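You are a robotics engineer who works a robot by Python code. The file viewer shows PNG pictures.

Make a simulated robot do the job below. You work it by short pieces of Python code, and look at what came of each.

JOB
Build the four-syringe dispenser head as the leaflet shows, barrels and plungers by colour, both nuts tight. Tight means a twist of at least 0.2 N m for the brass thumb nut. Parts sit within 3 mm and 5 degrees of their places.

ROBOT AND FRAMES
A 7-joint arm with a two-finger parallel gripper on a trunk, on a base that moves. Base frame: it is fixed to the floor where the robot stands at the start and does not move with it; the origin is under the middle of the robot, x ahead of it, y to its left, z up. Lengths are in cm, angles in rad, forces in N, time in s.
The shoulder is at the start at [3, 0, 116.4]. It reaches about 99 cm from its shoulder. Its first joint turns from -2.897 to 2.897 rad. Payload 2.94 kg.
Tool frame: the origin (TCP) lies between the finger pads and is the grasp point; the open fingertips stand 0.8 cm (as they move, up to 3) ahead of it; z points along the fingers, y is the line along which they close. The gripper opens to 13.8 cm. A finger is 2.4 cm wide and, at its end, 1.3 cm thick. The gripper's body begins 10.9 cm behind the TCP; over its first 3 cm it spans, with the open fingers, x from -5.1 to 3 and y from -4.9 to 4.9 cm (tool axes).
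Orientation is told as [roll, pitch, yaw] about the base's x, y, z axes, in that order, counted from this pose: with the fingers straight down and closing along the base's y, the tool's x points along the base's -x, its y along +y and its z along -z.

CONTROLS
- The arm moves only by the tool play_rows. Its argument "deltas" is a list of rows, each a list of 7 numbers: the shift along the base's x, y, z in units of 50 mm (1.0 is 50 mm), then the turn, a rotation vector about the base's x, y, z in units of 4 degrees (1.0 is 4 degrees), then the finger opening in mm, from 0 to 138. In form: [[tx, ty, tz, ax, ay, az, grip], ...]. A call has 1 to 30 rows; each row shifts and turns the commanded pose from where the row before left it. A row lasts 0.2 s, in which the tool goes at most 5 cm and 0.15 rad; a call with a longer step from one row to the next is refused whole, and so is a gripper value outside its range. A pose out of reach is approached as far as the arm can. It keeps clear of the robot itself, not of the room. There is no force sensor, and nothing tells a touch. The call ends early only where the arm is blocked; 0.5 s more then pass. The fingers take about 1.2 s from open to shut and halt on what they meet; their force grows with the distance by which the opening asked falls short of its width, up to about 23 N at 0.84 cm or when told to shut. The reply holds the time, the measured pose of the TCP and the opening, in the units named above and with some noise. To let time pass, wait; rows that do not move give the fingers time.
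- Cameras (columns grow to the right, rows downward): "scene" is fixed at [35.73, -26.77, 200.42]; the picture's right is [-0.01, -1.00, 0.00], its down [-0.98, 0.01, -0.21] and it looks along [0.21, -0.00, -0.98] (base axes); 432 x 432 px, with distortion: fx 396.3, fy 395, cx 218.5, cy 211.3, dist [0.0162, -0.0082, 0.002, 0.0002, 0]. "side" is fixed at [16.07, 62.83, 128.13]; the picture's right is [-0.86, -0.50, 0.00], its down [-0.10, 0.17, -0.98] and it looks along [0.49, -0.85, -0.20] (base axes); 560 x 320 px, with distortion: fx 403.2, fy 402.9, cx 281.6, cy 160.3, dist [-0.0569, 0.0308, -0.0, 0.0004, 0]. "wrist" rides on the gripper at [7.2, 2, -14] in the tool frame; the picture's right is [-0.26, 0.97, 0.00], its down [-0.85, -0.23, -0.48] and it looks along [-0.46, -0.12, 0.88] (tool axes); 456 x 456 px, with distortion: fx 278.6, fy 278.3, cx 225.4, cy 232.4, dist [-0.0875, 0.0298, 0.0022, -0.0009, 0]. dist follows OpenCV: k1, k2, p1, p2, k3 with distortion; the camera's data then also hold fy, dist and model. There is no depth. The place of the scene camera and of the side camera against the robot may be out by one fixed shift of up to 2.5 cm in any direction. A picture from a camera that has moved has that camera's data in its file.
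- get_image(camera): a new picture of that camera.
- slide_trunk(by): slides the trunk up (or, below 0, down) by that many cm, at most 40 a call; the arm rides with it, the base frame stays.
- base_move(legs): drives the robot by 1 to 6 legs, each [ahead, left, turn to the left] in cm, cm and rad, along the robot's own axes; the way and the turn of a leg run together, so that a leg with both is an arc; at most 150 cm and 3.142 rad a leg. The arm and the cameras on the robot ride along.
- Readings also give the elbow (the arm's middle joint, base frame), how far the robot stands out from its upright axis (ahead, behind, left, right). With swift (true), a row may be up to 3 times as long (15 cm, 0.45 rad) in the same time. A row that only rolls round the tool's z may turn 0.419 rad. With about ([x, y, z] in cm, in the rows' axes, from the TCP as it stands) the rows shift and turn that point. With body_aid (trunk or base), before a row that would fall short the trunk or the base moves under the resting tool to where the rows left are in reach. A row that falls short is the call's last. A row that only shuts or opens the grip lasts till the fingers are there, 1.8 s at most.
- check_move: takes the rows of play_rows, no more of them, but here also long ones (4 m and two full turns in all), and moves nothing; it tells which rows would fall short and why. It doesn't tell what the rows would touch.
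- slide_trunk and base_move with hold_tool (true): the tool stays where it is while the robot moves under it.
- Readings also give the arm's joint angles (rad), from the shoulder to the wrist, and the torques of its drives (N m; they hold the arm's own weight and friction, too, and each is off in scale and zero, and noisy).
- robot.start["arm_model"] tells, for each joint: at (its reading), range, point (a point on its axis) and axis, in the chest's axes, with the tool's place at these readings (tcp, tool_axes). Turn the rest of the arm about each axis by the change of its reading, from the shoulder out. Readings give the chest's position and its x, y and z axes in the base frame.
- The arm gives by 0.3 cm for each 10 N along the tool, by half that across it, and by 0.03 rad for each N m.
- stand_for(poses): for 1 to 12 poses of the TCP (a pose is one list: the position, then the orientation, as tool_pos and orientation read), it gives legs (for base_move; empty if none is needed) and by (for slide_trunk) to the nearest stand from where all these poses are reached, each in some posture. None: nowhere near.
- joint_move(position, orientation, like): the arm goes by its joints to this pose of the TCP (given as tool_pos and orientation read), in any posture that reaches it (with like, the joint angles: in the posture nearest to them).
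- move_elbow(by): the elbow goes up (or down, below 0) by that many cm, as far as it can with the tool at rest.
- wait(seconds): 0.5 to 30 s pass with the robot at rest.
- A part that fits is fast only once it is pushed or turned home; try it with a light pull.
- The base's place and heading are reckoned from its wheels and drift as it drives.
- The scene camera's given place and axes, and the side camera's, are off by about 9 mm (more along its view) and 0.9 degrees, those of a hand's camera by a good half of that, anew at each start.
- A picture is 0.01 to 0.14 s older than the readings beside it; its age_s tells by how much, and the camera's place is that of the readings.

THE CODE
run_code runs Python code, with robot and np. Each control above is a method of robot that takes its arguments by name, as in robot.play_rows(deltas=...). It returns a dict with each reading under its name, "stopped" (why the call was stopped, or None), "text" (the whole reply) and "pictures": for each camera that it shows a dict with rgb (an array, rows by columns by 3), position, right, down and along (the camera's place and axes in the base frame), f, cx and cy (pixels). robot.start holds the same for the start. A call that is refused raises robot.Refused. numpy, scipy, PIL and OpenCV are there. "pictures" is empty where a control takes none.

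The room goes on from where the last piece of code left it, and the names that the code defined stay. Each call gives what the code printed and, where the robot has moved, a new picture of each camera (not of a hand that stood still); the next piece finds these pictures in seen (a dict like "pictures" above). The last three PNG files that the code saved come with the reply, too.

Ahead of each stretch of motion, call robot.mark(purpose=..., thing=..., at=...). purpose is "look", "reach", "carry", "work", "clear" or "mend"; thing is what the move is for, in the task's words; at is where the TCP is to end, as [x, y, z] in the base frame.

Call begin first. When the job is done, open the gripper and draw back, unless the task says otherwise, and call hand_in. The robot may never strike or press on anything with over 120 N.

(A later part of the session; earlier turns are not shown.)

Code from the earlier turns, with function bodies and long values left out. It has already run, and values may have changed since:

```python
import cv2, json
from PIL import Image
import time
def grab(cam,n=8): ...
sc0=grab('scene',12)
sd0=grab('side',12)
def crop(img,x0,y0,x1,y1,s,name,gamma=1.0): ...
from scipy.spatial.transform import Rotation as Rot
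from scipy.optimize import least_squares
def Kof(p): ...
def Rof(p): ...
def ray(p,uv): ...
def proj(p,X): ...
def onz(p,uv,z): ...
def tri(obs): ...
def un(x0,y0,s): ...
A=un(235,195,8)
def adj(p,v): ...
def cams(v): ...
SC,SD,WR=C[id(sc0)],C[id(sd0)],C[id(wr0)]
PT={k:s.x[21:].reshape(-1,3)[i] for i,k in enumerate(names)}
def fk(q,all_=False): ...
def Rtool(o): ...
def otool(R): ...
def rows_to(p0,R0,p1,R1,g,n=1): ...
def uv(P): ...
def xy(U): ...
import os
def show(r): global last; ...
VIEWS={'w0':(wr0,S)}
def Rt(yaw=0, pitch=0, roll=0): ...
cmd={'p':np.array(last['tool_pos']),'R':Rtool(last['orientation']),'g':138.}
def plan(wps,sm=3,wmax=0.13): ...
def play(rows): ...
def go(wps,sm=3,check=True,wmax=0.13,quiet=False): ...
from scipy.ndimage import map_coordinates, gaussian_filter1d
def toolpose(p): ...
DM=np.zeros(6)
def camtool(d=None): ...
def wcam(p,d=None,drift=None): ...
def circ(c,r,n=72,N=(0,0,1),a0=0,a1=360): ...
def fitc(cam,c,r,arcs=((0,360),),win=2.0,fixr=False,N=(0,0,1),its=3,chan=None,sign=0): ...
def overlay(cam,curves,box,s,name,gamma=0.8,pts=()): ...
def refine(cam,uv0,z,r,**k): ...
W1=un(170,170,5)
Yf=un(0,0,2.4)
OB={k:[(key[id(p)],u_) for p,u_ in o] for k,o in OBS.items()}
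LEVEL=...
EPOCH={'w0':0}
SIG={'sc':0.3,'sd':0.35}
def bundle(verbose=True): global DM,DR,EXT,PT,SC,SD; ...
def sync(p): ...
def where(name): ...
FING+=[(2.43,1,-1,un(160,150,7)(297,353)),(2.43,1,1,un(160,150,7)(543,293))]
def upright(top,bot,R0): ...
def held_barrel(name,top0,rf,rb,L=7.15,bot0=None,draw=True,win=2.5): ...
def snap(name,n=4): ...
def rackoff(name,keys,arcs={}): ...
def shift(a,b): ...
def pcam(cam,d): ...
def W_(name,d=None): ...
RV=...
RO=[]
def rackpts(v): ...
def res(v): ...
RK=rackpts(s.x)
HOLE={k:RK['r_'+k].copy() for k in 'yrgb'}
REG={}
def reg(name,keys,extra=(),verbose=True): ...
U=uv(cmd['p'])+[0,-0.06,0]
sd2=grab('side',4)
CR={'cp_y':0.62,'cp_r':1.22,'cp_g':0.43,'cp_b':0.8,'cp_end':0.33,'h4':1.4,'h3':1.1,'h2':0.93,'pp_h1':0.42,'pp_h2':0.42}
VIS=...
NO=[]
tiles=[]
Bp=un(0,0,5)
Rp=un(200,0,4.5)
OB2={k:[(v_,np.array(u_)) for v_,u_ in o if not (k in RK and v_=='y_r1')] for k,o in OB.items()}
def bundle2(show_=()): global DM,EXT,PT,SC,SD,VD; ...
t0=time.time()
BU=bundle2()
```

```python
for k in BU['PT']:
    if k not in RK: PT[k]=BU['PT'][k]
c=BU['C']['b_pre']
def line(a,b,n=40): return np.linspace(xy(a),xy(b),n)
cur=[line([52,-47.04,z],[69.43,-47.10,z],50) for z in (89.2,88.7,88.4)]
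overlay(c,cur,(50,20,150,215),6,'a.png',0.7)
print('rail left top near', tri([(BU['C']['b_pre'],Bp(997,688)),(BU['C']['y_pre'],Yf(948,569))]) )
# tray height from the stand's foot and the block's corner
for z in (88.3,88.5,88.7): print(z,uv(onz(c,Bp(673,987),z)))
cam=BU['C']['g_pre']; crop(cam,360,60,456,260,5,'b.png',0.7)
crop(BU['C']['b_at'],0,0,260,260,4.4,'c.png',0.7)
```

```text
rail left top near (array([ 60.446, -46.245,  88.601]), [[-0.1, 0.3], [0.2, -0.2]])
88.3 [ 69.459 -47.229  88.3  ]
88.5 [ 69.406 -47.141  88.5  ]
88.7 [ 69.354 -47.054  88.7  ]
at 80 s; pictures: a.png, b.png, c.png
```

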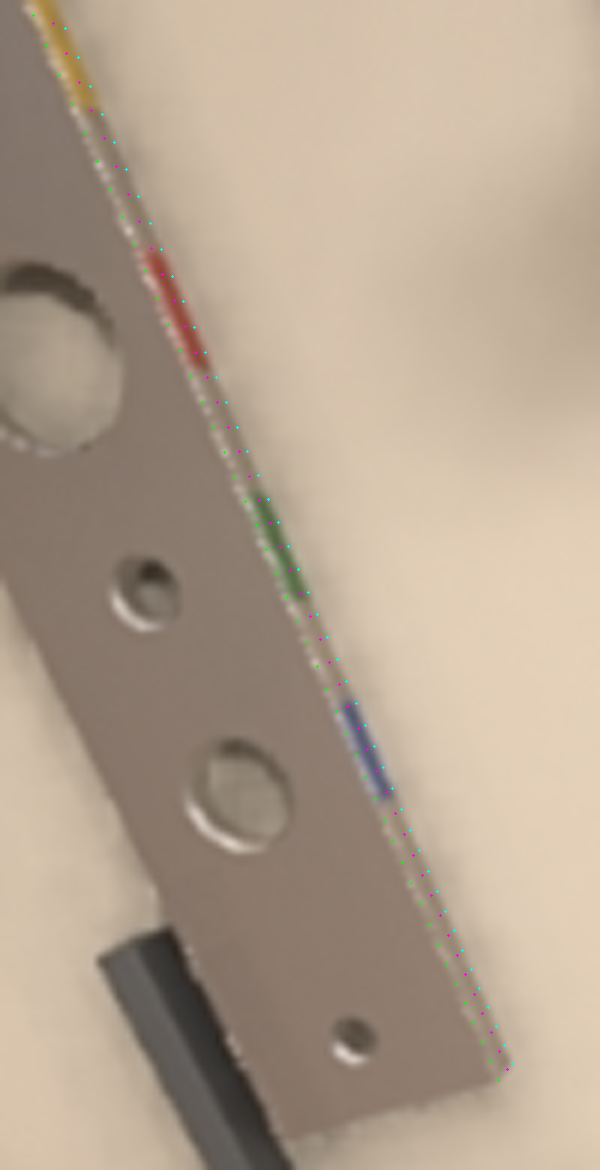

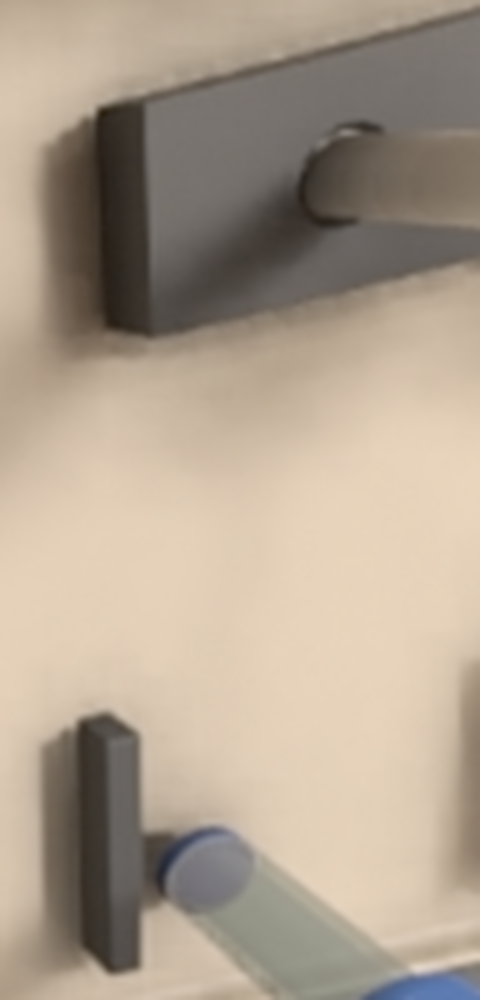

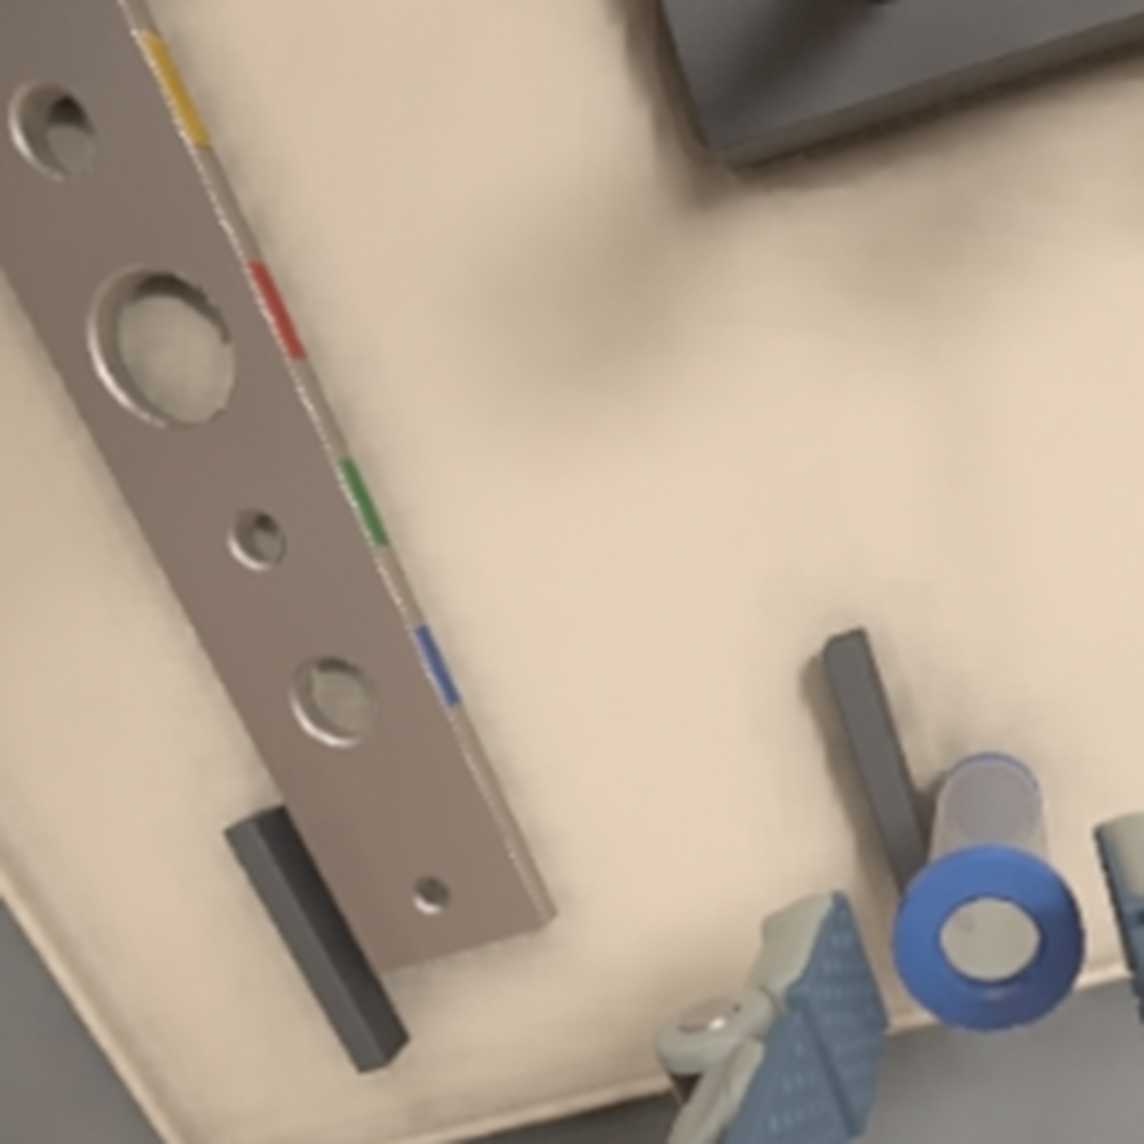

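```python
U=uv(cmd['p']); PC=np.array([58.96,-49.16])
robot.mark(purpose='reach',thing='clamp plate',at=xy([*PC,94.5]).tolist())
r=go([(U+[0,0,3],None,35,1.5),([73.5,6,106.5],None,42,3.0),([61,-43,105.5],Rt(-0.002),58,4.3),([PC[0],PC[1],100],None,58,3.0),([PC[0],PC[1],94.5],None,58,2.0)])
snap('cp_pre'); t,R=where('cp_pre'); c=W_('cp_pre'); cur=[]
for k,r_ in (('cp_y',0.68),('cp_r',1.3),('cp_g',0.5),('cp_b',0.87),('cp_end',0.36)):
    cc,rr,e,E_=fitc(c,PT[k],r_,win=2.5); print(k,uv(cc),round(rr,2),round(e,2),'tool',R.T@(cc-t)); cur.append(circ(cc,rr))
overlay(c,cur,(120,0,360,340),3.4,'a.png',0.7)
```

```text
t 85.3 uvz [ 58.903 -49.165  94.53 ] ori [0.001, -0.001, -0.128] w 5.81 stopped None
  q [0.97, 1.019, 0.201, 1.183, -0.209, 0.96, -0.616] 
  tau [-0.38, -20.97, 1.41, -6.75, 0.02, -0.02, 0.03] chest [8.76, -8.28, 123.09] base [8.89, -8.12, -0.004]
  rows 24 meas-cmd [-0.057 -0.005  0.03 ] [ 0.001 -0.001 -0.007]
cp_pre tool [ 58.86  -49.178  94.527] rpy(table) [ 0.001 -0.001 -0.009] cmd [ 58.96 -49.16  94.5 ]
cp_y [ 53.677 -49.063  89.207] 0.65 0.31 tool [5.19  0.067 5.314]
cp_r [ 57.086 -49.061  89.191] 1.24 0.21 tool [1.781 0.098 5.333]
cp_g [ 60.46  -49.078  89.208] 0.48 0.2 tool [-1.593  0.109  5.32 ]
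cp_b [ 63.638 -49.112  89.192] 0.85 0.3 tool [-4.772  0.102  5.341]
cp_end [ 67.95  -49.093  89.211] 0.33 0.17 tool [-9.083  0.158  5.326]
at 85 s; pictures: scene, wrist, side, a.png
```

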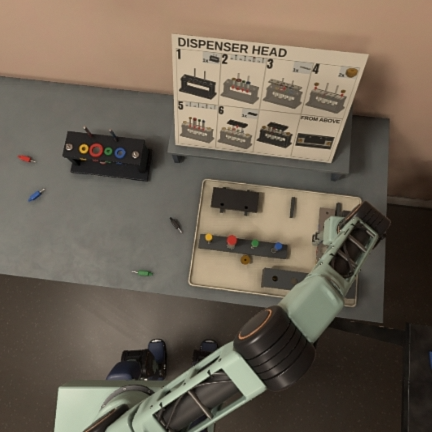

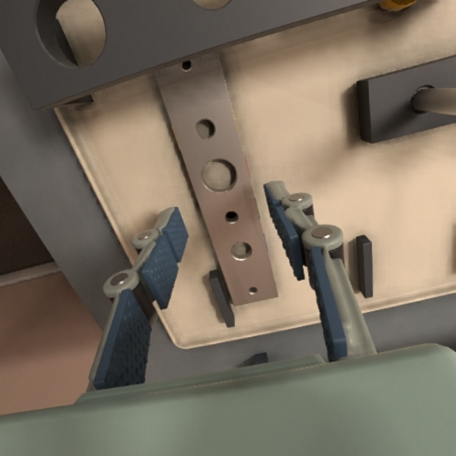

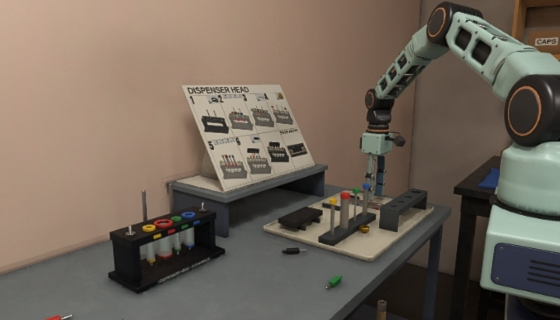

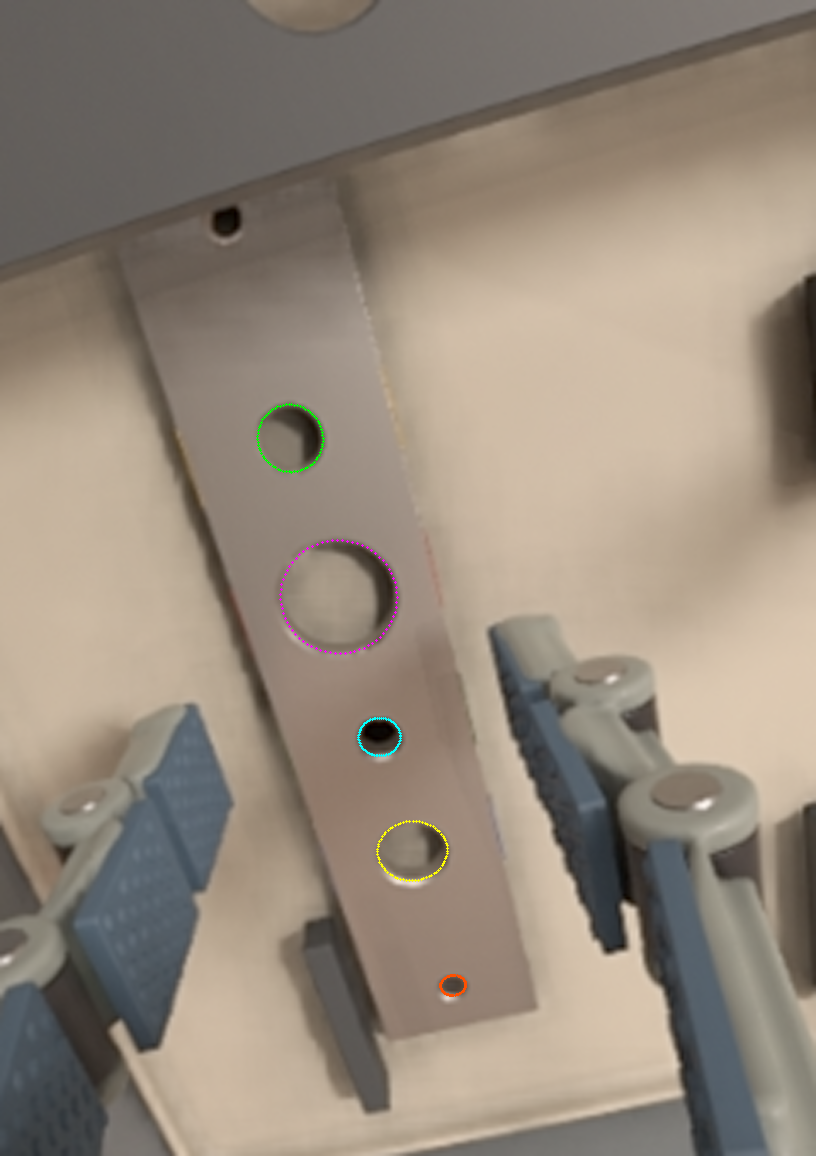

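```python
U=uv(cmd['p'])+[-0.06,0.13,0]
robot.mark(purpose='reach',thing='clamp plate',at=xy([U[0],U[1],91.55]).tolist())
r=go([([U[0],U[1],92.4],Rt(0.004),54,1.1),([U[0],U[1],91.55],None,52,0.45)],sm=2)
snap('cp_at',3); t,R=where('cp_at'); c=W_('cp_at')
for k,r_ in (('cp_y',0.68),('cp_r',1.3),('cp_g',0.5),('cp_end',0.36)):
    cc,rr,e,E_=fitc(c,PT[k],r_,win=2.5); print(k,uv(cc),round(rr,2),round(e,2),'tool',R.T@(cc-t))
sd2=grab('side',4); crop(sd2,345,160,425,230,12,'b.png',0.7)
crop(c,140,130,330,330,5.5,'a.png',0.7)
```

```text
t 86.9 uvz [ 58.912 -49.234  91.5  ] ori [0.0, 0.002, -0.119] w 5.14 stopped None
  q [0.963, 1.07, 0.194, 1.175, -0.216, 0.916, -0.62] 
  tau [0.06, -20.97, 1.46, -5.68, 0.17, 0.09, -0.01] chest [8.75, -8.26, 123.09] base [8.89, -8.12, -0.004]
  rows 5 meas-cmd [ 0.012 -0.204 -0.05 ] [ 0.     0.002 -0.004]
cp_at tool [ 58.802 -49.099  91.595] rpy(table) [0.002 0.002 0.001] cmd [ 58.9  -49.03  91.55]
cp_y [ 53.622 -49.067  89.207] 0.68 0.11 tool [5.176 0.034 2.396]
cp_r [ 57.034 -49.036  89.191] 1.27 0.26 tool [1.764 0.061 2.407]
cp_g [ 60.367 -49.049  89.208] 0.48 0.29 tool [-1.569  0.044  2.385]
cp_end [ 67.943 -49.1    89.211] 0.41 0.09 tool [-9.145 -0.015  2.37 ]
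at 87 s; pictures: scene, wrist, side, b.png, a.png
```

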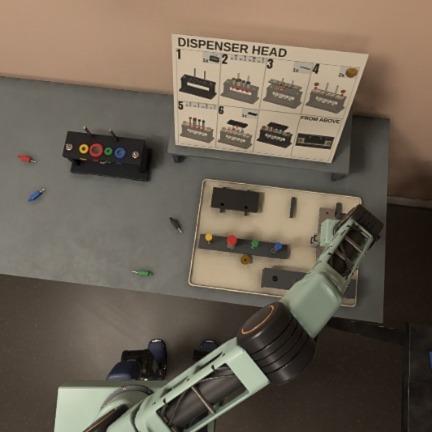

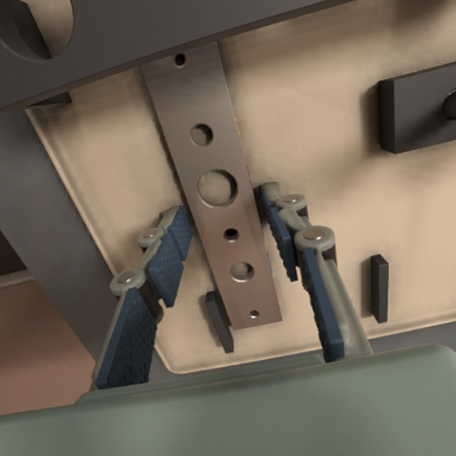

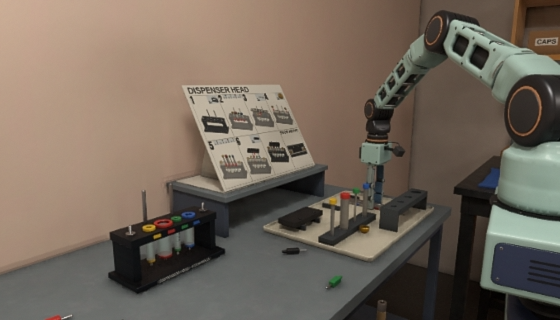

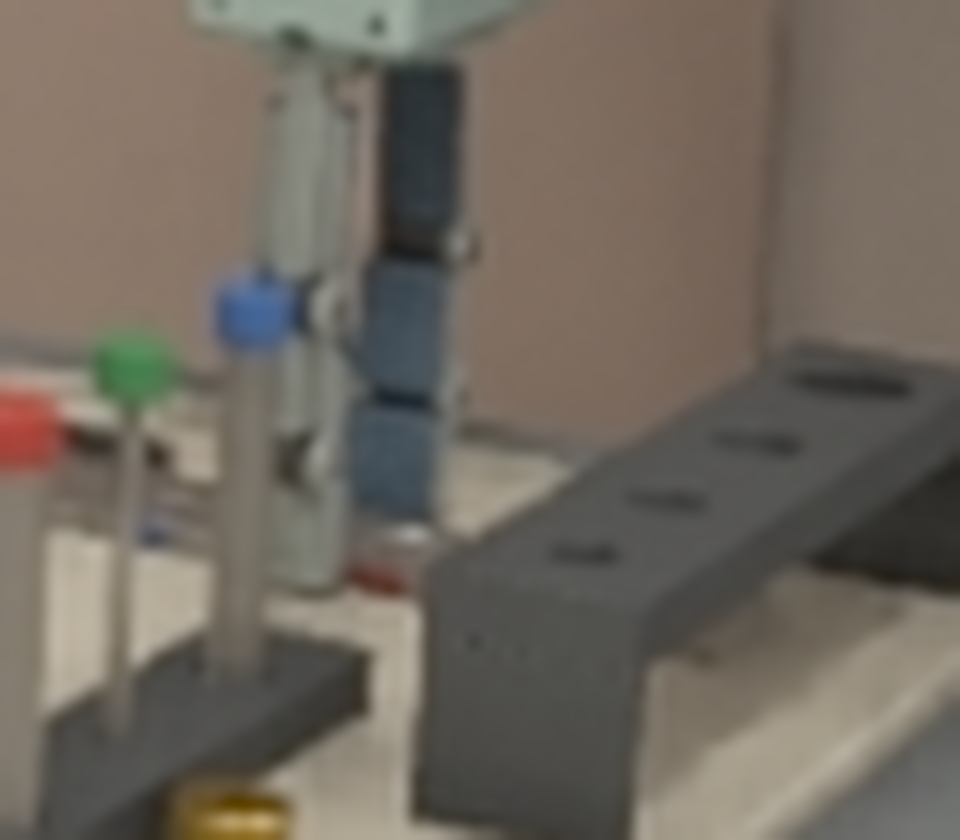

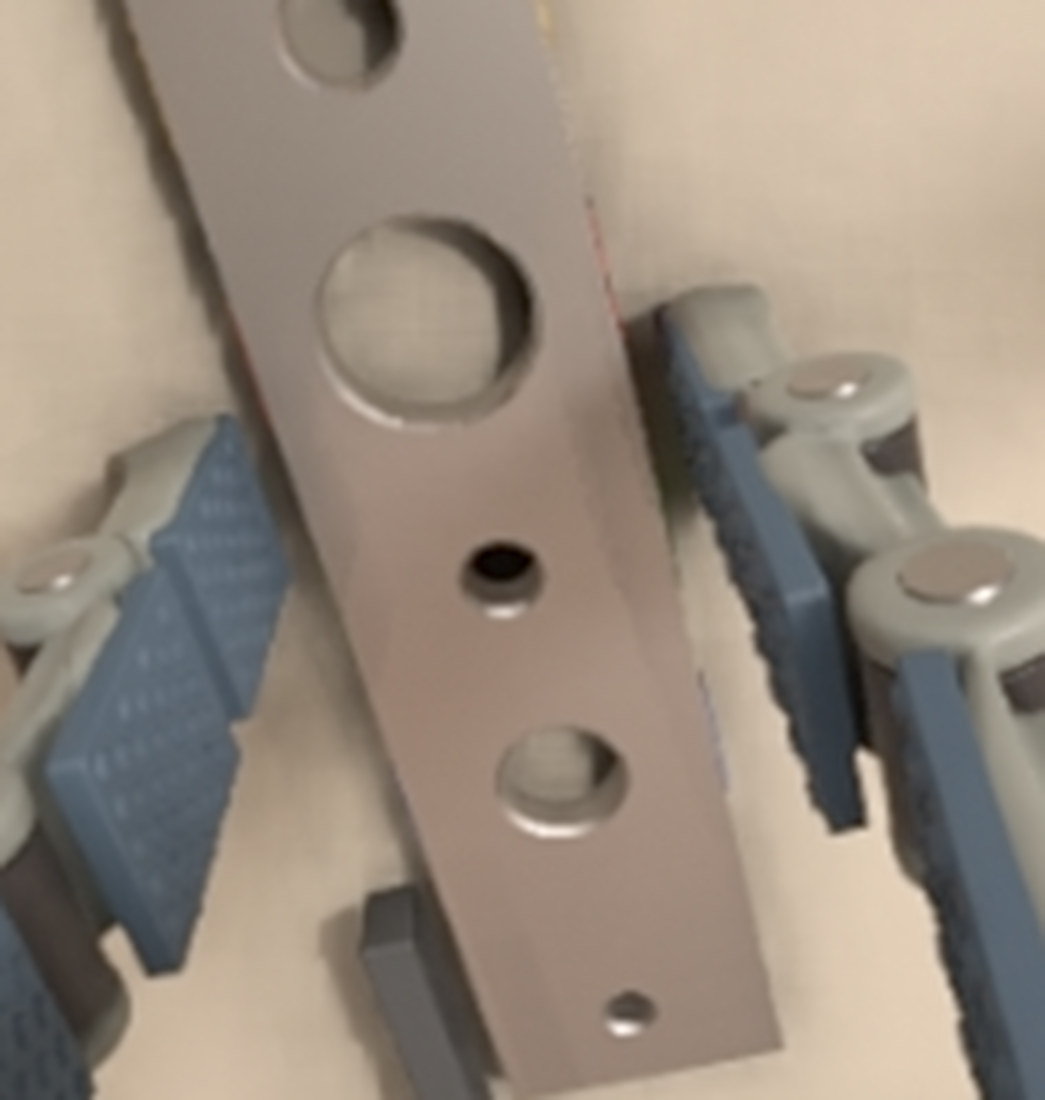

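```python
U=uv(cmd['p'])
r=go([(U+[0,0.05,0],None,45,1),(None,None,41,1),(None,None,31,1),(None,None,31,1)],sm=1); 
snap('cp_grip',3)
if 3.8<r['gripper_width']<4.4:
    U=uv(cmd['p'])
    robot.mark(purpose='carry',thing='clamp plate',at=xy([75.5,15.07,101.5]).tolist())
    r=go([(U+[0.2,0.2,1.2],None,None,0.6),(U+[2.6,0.8,2.4],None,None,1.0),(U+[3.2,1,7.0],None,None,1.6)],sm=2)
    snap('cp_up',4)
    a=VIEWS['cp_grip'][0]['f32']; b=VIEWS['cp_up'][0]['f32']
    crop(b,120,20,340,350,3.4,'a.png',0.7); crop(a,120,20,340,350,3.4,'b.png',0.7)
```

```text
t 88.5 uvz [ 58.828 -48.872  91.52 ] ori [-0.001, 0.007, -0.119] w 4.22 stopped None
  q [0.96, 1.068, 0.192, 1.176, -0.216, 0.92, -0.616] 
  tau [-0.12, -20.08, 1.24, -5.92, 0.07, 0.15, -0.05] chest [8.75, -8.26, 123.09] base [8.89, -8.12, -0.004]
  rows 4 meas-cmd [-0.072  0.108 -0.03 ] [-0.     0.007 -0.004]
t 91.0 uvz [ 62.06  -48.103  98.52 ] ori [-0.001, 0.007, -0.119] w 4.22 stopped None
  q [0.927, 1.012, 0.229, 1.072, -0.223, 1.084, -0.581] 
  tau [0.25, -22.79, 1.48, -7.6, 0.08, -0.04, -0.01] chest [8.77, -8.28, 123.11] base [8.89, -8.12, -0.004]
  rows 10 meas-cmd [-0.04  -0.123 -0.03 ] [-0.     0.007 -0.004]
at 91 s; pictures: scene, wrist, side, a.png, b.png
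```

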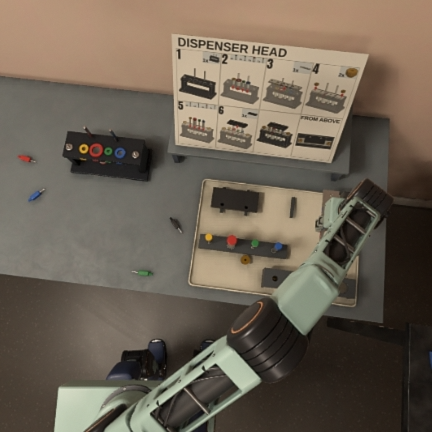

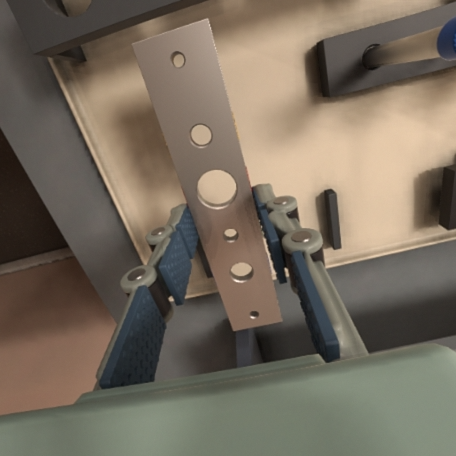

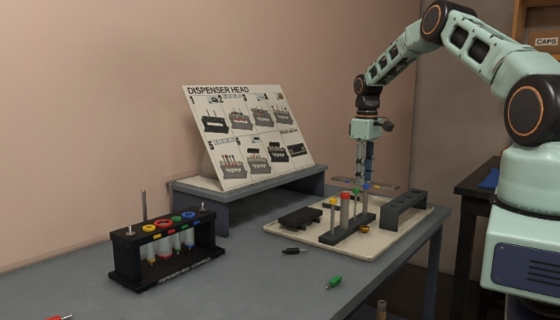

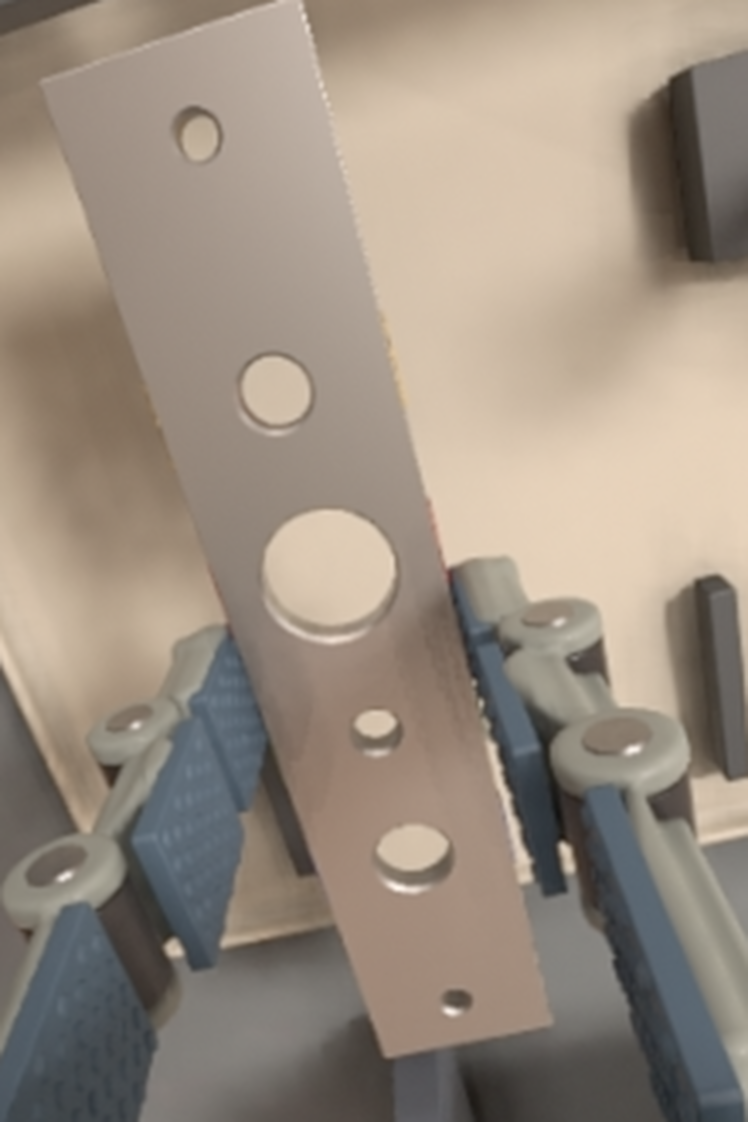

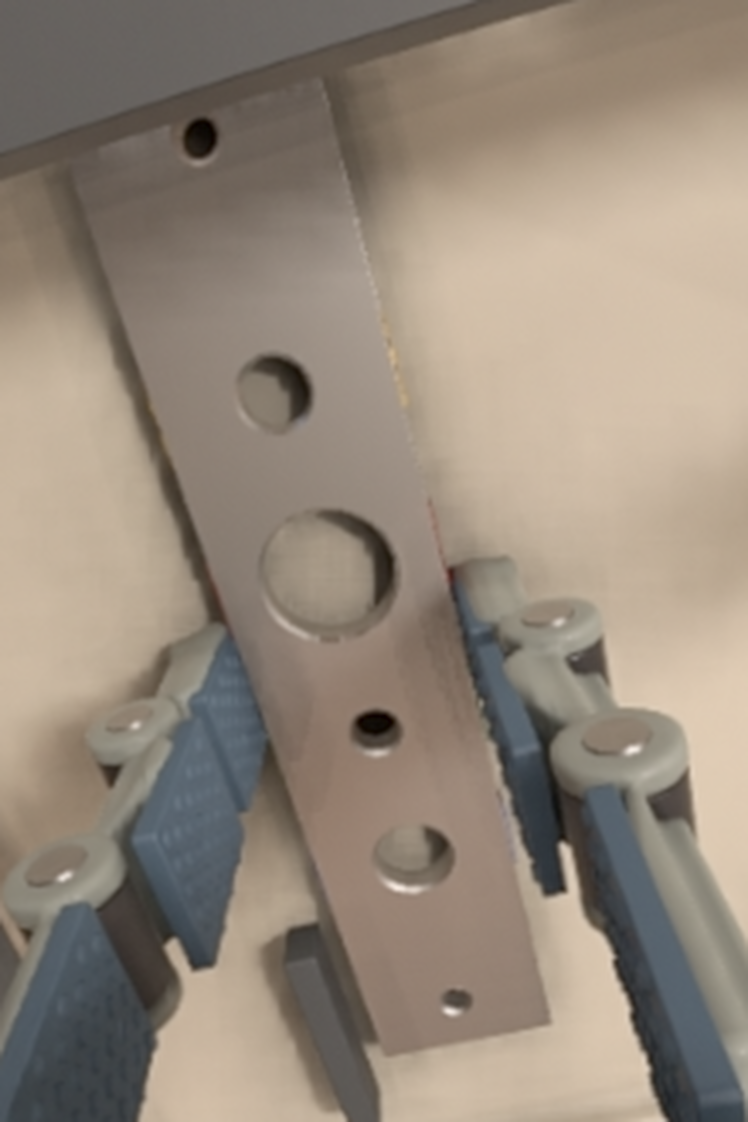

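```python
def edge_search(img,cam,P3,T3,win=2.0,sign=0,chan=None):
    P0=proj(cam,P3); T=proj(cam,P3+T3*0.01)-P0; nrm=np.stack([T[:,1],-T[:,0]],1); nrm/=np.linalg.norm(nrm,axis=1)[:,None]
    ss=np.arange(-win-1,win+1.01,0.1); XY=P0[:,None]+ss[None,:,None]*nrm[:,None]
    prof=np.stack([map_coordinates(img[...,k],[XY[...,1],XY[...,0]],order=3,mode='nearest') for k in range(3)],-1)
    g=gaussian_filter1d(prof,4,axis=1,order=1); g=np.linalg.norm(g,axis=-1) if chan is None else (g@np.array(chan,float))*sign
    g[:,:10]=-1e9; g[:,-10:]=-1e9; k=g.argmax(1); ok=(k>10)&(k<len(ss)-11)&(g.max(1)>0.35)
    return P0+ss[k][:,None]*nrm,nrm,ok
def CT(name): return dict(camtool(),f32=VIEWS[name][0]['f32'])
def plate_fit(name,v0,hs=None):
    c=CT(name); v=np.array(v0,float)
    def model(v):
        R=Rot.from_rotvec(v[3:6]).as_matrix(); L,Wd=v[6],v[7]; P=[];T=[]
        for sx in np.r_[np.linspace(2.5,10,25),np.linspace(-10,-6.5,8)]:
            P+=[[sx,-Wd,0]]; T+=[[1,0,0]]
        for sx in np.r_[np.linspace(6.5,10,10),np.linspace(-10,-6.5,8)]:
            P+=[[sx,Wd,0]]; T+=[[1,0,0]]
        for sy in np.linspace(-1.8,1.8,14): P+=[[L,sy,0],[-L,sy,0]]; T+=[[0,1,0]]*2
        return np.array(P)@R.T+v[:3],np.array(T,float)@R.T,np.array([[s,0,0] for s in (9.137,5.076,1.701,-1.68,-4.866,-9.137)])@R.T+v[:3]
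    for it in range(3):
        P,T,H=model(v); E_,n,ok=edge_search(c['f32'],c,P,T,win=2.5 if it==0 else 1.2)
        def f(v):
            P,T,H=model(v); r=[np.sum((proj(c,P)-E_)*n,1)[ok]/0.6,[(v[7]-2.1)/0.03,v[3]/0.01]]
            if hs is not None: r.append((proj(c,H)-hs).ravel()/0.2)
            else: r.append([(v[6]-v0[6])/0.002,(v[7]-v0[7])/0.002])
            return np.concatenate(r)
        s=least_squares(f,v,loss='soft_l1'); v=s.x
    print('plate',v.round(3),'sd',np.sqrt(np.diag(np.linalg.inv(s.jac.T@s.jac))).round(3),'ok',ok.sum(),'res',(s.fun[-12:]*0.2).round(2))
    return v,model(v),c
Z=un(120,20,3.4)
hs=np.array([Z(198,134),Z(275,393),Z(330,575),Z(376,732),Z(413,858),Z(456,1003)])
PV,(P_,T_,H_),c=plate_fit('cp_up',[0.06,-0.03,2.35,0,0,0,10.47,2.1],hs)
overlay(c,[P_]+[circ(h,r_,30) for h,r_ in zip(H_,(0.42,0.72,1.35,0.55,0.9,0.42))],(120,10,320,180),6,'a.png',0.7)
overlay(c,[P_]+[circ(h,r_,30) for h,r_ in zip(H_,(0.42,0.72,1.35,0.55,0.9,0.42))],(170,160,310,340),6,'b.png',0.7)
print(H_)
```

```text
plate [ 0.139  0.001  2.256  0.006 -0.008  0.002 10.502  2.07 ] sd [0.008 0.006 0.023 0.009 0.002 0.001 0.014 0.008] ok 78 res [-0.52  0.09 -0.25 -0.06 -0.33  0.07 -0.08 -0.02  0.14  0.18 -0.01 -0.39]
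[[ 9.275  0.015  2.331]
 [ 5.215  0.009  2.298]
 [ 1.84   0.003  2.27 ]
 [-1.541 -0.002  2.242]
 [-4.727 -0.007  2.215]
 [-8.998 -0.013  2.18 ]]
at 91 s; pictures: a.png, b.png
```

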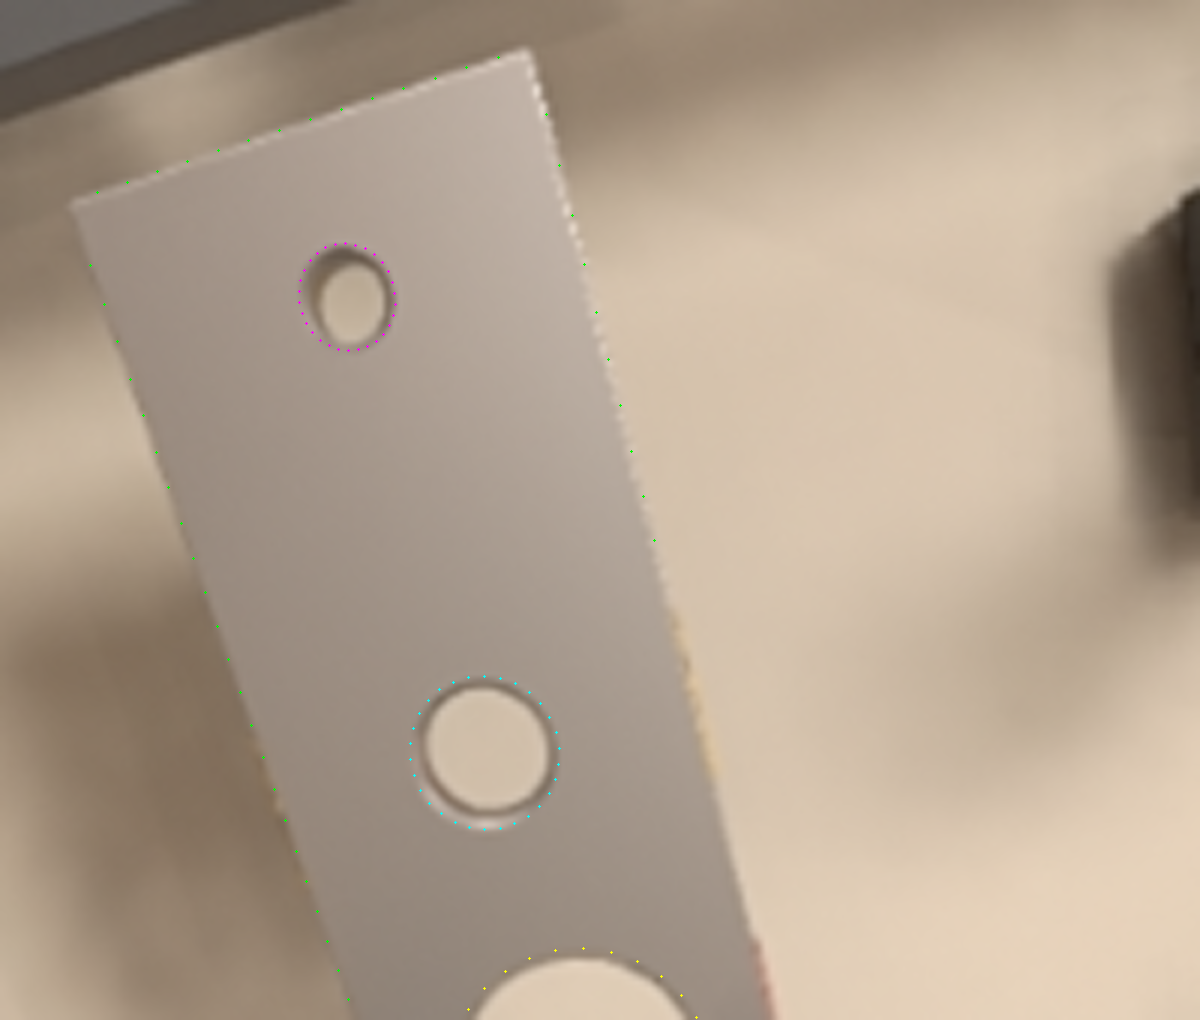

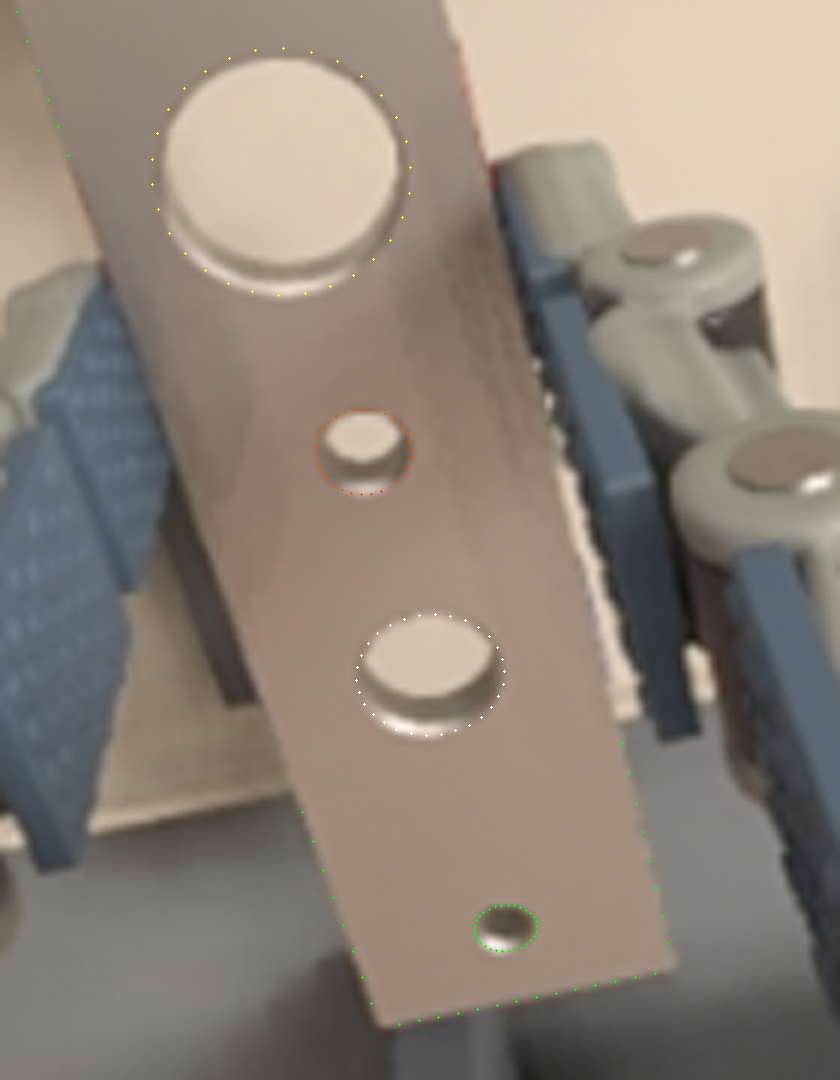

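```python
for vn,ks in RV.items():
    if vn!='y_r5': reg(vn,ks,verbose=False)
reg('g_r5',['stud1','stud2'],verbose=False)
print(list(REG))
# rack frame
RC=(RK['stud1']+RK['stud2'])/2; RC[2]=RK['r_y'][2]; ev=RK['stud1']-RK['stud2']; ev[2]=0; ev/=np.linalg.norm(ev); eu=np.cross(ev,[0,0,1.]); RR=np.array([eu,ev,[0,0,1.]]).T
def rk(P): return np.array(P,float)@RR.T+RC
def irk(P): return (np.array(P,float)-RC)@RR
print({k:irk(PT[k]) for k in ('rk_fl','rk_bl','rk_br','rk_fr','rod1')})
tiles=[]
for vn in ('y_r2','y_r4','g_r1','g_r4','g_r5','b_r1','b_r3'):
    c=REG[vn][0]
    for nm,P in (('rod1',rk([3.65,3.3,7.1])),('rod2',rk([3.65,-3.3,7.1])),('s1',rk([0,9.137,2.0])),('s2',rk([0,-9.137,2.0]))):
        u_=proj(c,P)[0]; x0,y0=int(u_[0])-14,int(u_[1])-14
        im=cv2.resize(c['f32'][y0:y0+28,x0:x0+28],None,fx=6,fy=6,interpolation=cv2.INTER_CUBIC); im=np.ascontiguousarray((255*(np.clip(im,0,255)/255)**.7).astype(np.uint8))
        cv2.putText(im,f'{vn} {nm} {x0},{y0}',(2,12),0,0.4,(0,255,0)); tiles.append(im)
Image.fromarray(np.hstack([np.vstack(tiles[i:i+4]) for i in range(0,len(tiles),4)])).save('a.png')
```

```text
['r_r1', 'r_r2', 'r_r3', 'b_r1', 'b_r2', 'b_r3', 'y_r1', 'y_r2', 'y_r3', 'y_r4', 'g_r1', 'g_r2', 'g_r3', 'g_r4', 'g_r5']
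{'rk_fl': array([-2.475, 10.654, -0.024]), 'rk_bl': array([ 4.799, 10.666, -0.011]), 'rk_br': array([  4.796, -10.785,  -0.009]), 'rk_fr': array([ -2.473, -10.781,  -0.021]), 'rod1': array([3.692, 3.282, 7.256])}
at 91 s; pictures: a.png
```

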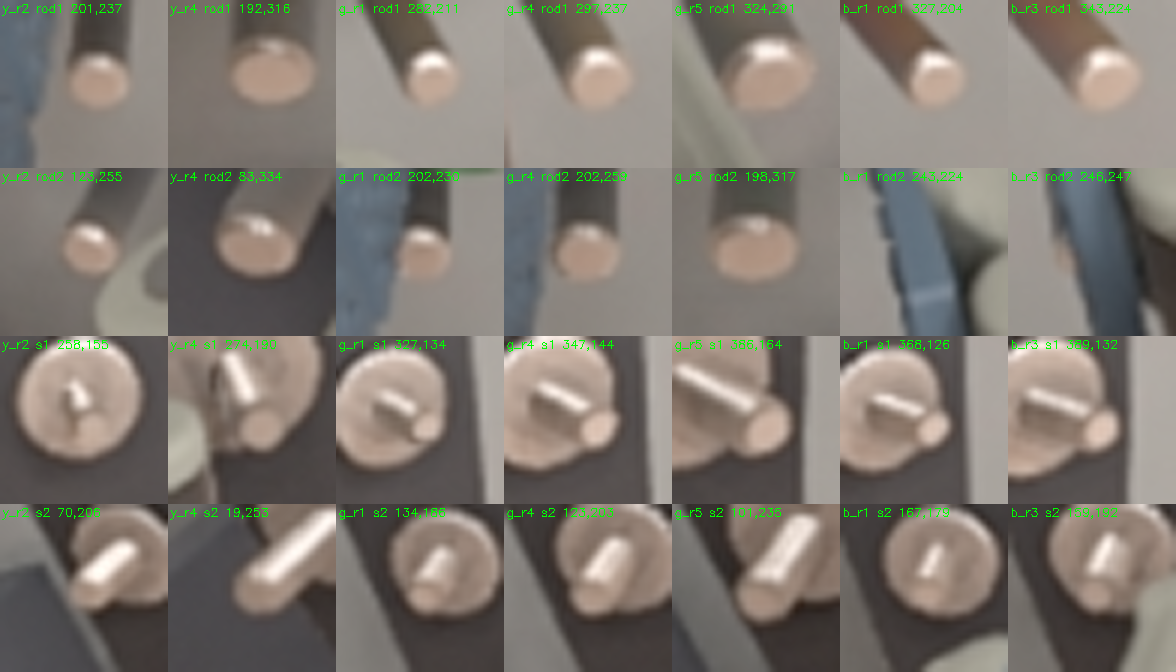

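```python
def tl(x0,y0,col,row,x,y): return np.array([x0+(x-168*col+.5)/6-.5,y0+(y-168*row+.5)/6-.5])
TT={'rod1':[('y_r2',tl(201,237,0,0,100,85)),('y_r4',tl(192,316,1,0,273,79)),('g_r1',tl(282,211,2,0,434,84)),('g_r4',tl(297,237,3,0,601,84)),('g_r5',tl(324,291,4,0,770,83)),('b_r1',tl(327,204,5,0,938,83)),('b_r3',tl(343,224,6,0,1108,85))],
'rod2':[('y_r2',tl(123,255,0,1,90,254)),('y_r4',tl(83,334,1,1,254,250)),('g_r1',tl(202,230,2,1,424,257)),('g_r4',tl(202,259,3,1,588,257)),('g_r5',tl(198,317,4,1,755,254))],
's1':[('y_r2',tl(258,155,0,2,89,428)),('y_r4',tl(274,190,1,2,260,429)),('g_r1',tl(327,134,2,2,426,428)),('g_r4',tl(347,144,3,2,598,427)),('g_r5',tl(386,164,4,2,768,427)),('b_r1',tl(368,126,5,2,933,428)),('b_r3',tl(389,132,6,2,1101,428))],
's2':[('y_r2',tl(70,206,0,3,89,596)),('y_r4',tl(19,253,1,3,256,597)),('g_r1',tl(134,186,2,3,424,596)),('g_r4',tl(123,203,3,3,589,600)),('g_r5',tl(101,235,4,3,757,600)),('b_r1',tl(167,179,5,3,926,596)),('b_r3',tl(159,192,6,3,1096,596))]}
for k,o in TT.items():
    X,e=tri([(REG[vn][0],u_) for vn,u_ in o]); PT[k]=X; print(k,irk(X),uv(X),e)
for k,vn in (('rod1','y_r4'),('rod1','b_r3'),('rod2','y_r4'),('rod2','g_r5')):
    cc,rr,e,_=fitc(REG[vn][0],PT[k],0.28,arcs=((-90,90),)); print(k,vn,irk(cc),round(rr,3),round(e,2))
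for k,vn,arcs in (('s1','g_r5',((0,180),)),('s2','y_r4',((180,360),)),('s2','g_r5',((230,400),))):
    cc,rr,e,_=fitc(REG[vn][0],PT[k],0.21,arcs=arcs); print(k,vn,irk(cc),round(rr,3),round(e,2))
# edges
for vn in ('y_r1','y_r4','g_r1','g_r5','b_r1','b_r3'):
    c=REG[vn][0]; out=[]
    for nm,P,T,ax in (('back',[[4.8,s,0] for s in np.r_[np.linspace(-10,-7,10),np.linspace(7,10,10)]],[0,1,0],0),('left',[[s,10.7,0] for s in np.linspace(-1,4.5,20)],[1,0,0],1),('right',[[s,-10.75,0] for s in np.linspace(-1,4.5,20)],[1,0,0],1)):
        E_,n,ok=edge_search(c['f32'],c,rk(P),np.tile(RR@T,(len(P),1)),win=2)
        vals=[irk(onz(c,e,RC[2]))[ax] for e in E_[ok]]
        out.append((nm,np.round(np.median(vals),3) if vals else None,len(vals),np.round(np.std(vals),3) if vals else None))
    print(vn,[(a,float(b) if b is not None else b,c_,float(d) if d is not None else d) for a,b,c_,d in out])
c=REG['b_r1'][0]
for k,r_ in (('y',1.23),('r',1.85),('g',1.06)):
    cc,rr,e,_=fitc(c,HOLE[k]+[0,0,0.52],r_,arcs=((-60,150),)); print('flange',k,irk(cc),irk(HOLE[k]),round(rr,3),round(e,2))
```

```text
rod1 [3.661 3.42  7.01 ] [ 79.146  18.505 104.944] [[-0.1, 0.1], [0.1, 0.1], [0.1, -0.2], [0.1, -0.2], [0.2, -0.1], [-0.3, 0.2], [-0.0, 0.2]]
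rod2 [ 3.637 -3.354  7.034] [ 79.143  11.731 104.968] [[-0.2, -0.2], [0.4, 0.4], [0.0, 0.1], [-0.2, -0.2], [0.0, 0.0]]
s1 [-0.025  9.11   2.175] [ 75.442  24.183 100.108] [[0.2, -0.3], [-0.1, 0.2], [-0.1, -0.2], [0.0, -0.1], [-0.1, 0.7], [-0.1, -0.2], [0.1, 0.3]]
s2 [ 0.054 -9.193  1.995] [75.579  5.88  99.929] [[-0.6, -0.2], [0.3, -0.1], [-0.0, 0.2], [0.1, -0.1], [0.6, 0.2], [0.1, -0.1], [-0.2, 0.1]]
rod1 y_r4 [3.574 3.424 7.01 ] 0.366 0.08
rod1 b_r3 [3.613 3.432 7.01 ] 0.329 0.15
rod2 y_r4 [ 3.529 -3.335  7.034] 0.415 0.15
rod2 g_r5 [ 3.584 -3.355  7.034] 0.371 0.1
s1 g_r5 [-0.09   9.024  2.175] 0.298 0.18
s2 y_r4 [ 0.013 -9.201  1.995] 0.279 0.23
s2 g_r5 [ 0.03  -9.164  1.995] 0.267 0.11
y_r1 [('back', 4.8, 18, 0.039), ('left', 10.73, 20, 0.012), ('right', -10.762, 20, 0.01)]
y_r4 [('back', 4.8, 19, 0.033), ('left', 10.7, 20, 0.008), ('right', -10.81, 19, 0.068)]
g_r1 [('back', 4.8, 15, 0.081), ('left', 10.738, 20, 0.012), ('right', -10.761, 20, 0.011)]
g_r5 [('back', 4.809, 17, 0.044), ('left', 10.751, 20, 0.04), ('right', -10.777, 20, 0.037)]
b_r1 [('back', 4.789, 15, 0.04), ('left', 10.746, 20, 0.011), ('right', -10.75, 18, 0.06)]
b_r3 [('back', 4.79, 16, 0.042), ('left', 10.742, 20, 0.042), ('right', -10.75, 19, 0.068)]
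flange y [0.012 5.073 0.52 ] [-0.     5.076  0.   ] 1.218 0.09
flange r [0.004 1.685 0.52 ] [-0.     1.701  0.   ] 1.842 0.09
flange g [ 0.069 -1.691  0.52 ] [-0.   -1.68  0.  ] 1.071 0.1
at 91 s; pictures: none, as the robot has not moved
```

```python
Rpl=Rot.from_rotvec([0,PV[4],PV[5]]).as_matrix()
Rtg=Rt(-np.pi/2+0.003)@Rpl.T
PP=uv(RC+[0,0,3.9]-Rtg@PV[:3]); print(PP)
U=uv(cmd['p'])
r=go([(U+[0.3,0.5,6.5],None,None,2.0),([64,-38,106.3],Rt(-0.3),None,3.0),([68,8,106],Rtg,None,3.6),([70.5,PP[1],105.3],None,None,2.3),([72.4,PP[1],PP[2]+0.3],None,None,1.2)],wmax=0.11)
snap('cp_r1'); where('cp_r1')
crop(VIEWS['cp_r1'][0],0,0,456,456,2.5,'a.png',0.7)
```

```text
[ 75.496  14.916 104.088]
t 97.2 uvz [ 72.279  15.098 104.44 ] ori [0.001, 0.017, -1.687] w 4.22 stopped None
  q [-0.246, 0.892, -0.037, 1.107, 0.047, 1.136, 1.89] 
  tau [-0.17, -22.86, -0.34, -8.14, 0.05, -0.04, -0.03] chest [8.78, -8.27, 123.1] base [8.89, -8.12, -0.004]
  rows 29 meas-cmd [-0.121  0.182  0.052] [ 0.009 -0.002 -0.002]
cp_r1 tool [ 72.387  15.16  104.494] rpy(table) [ 0.002  0.016 -1.567] cmd [ 72.4    14.916 104.388]
at 97 s; pictures: scene, wrist, side, a.png
```

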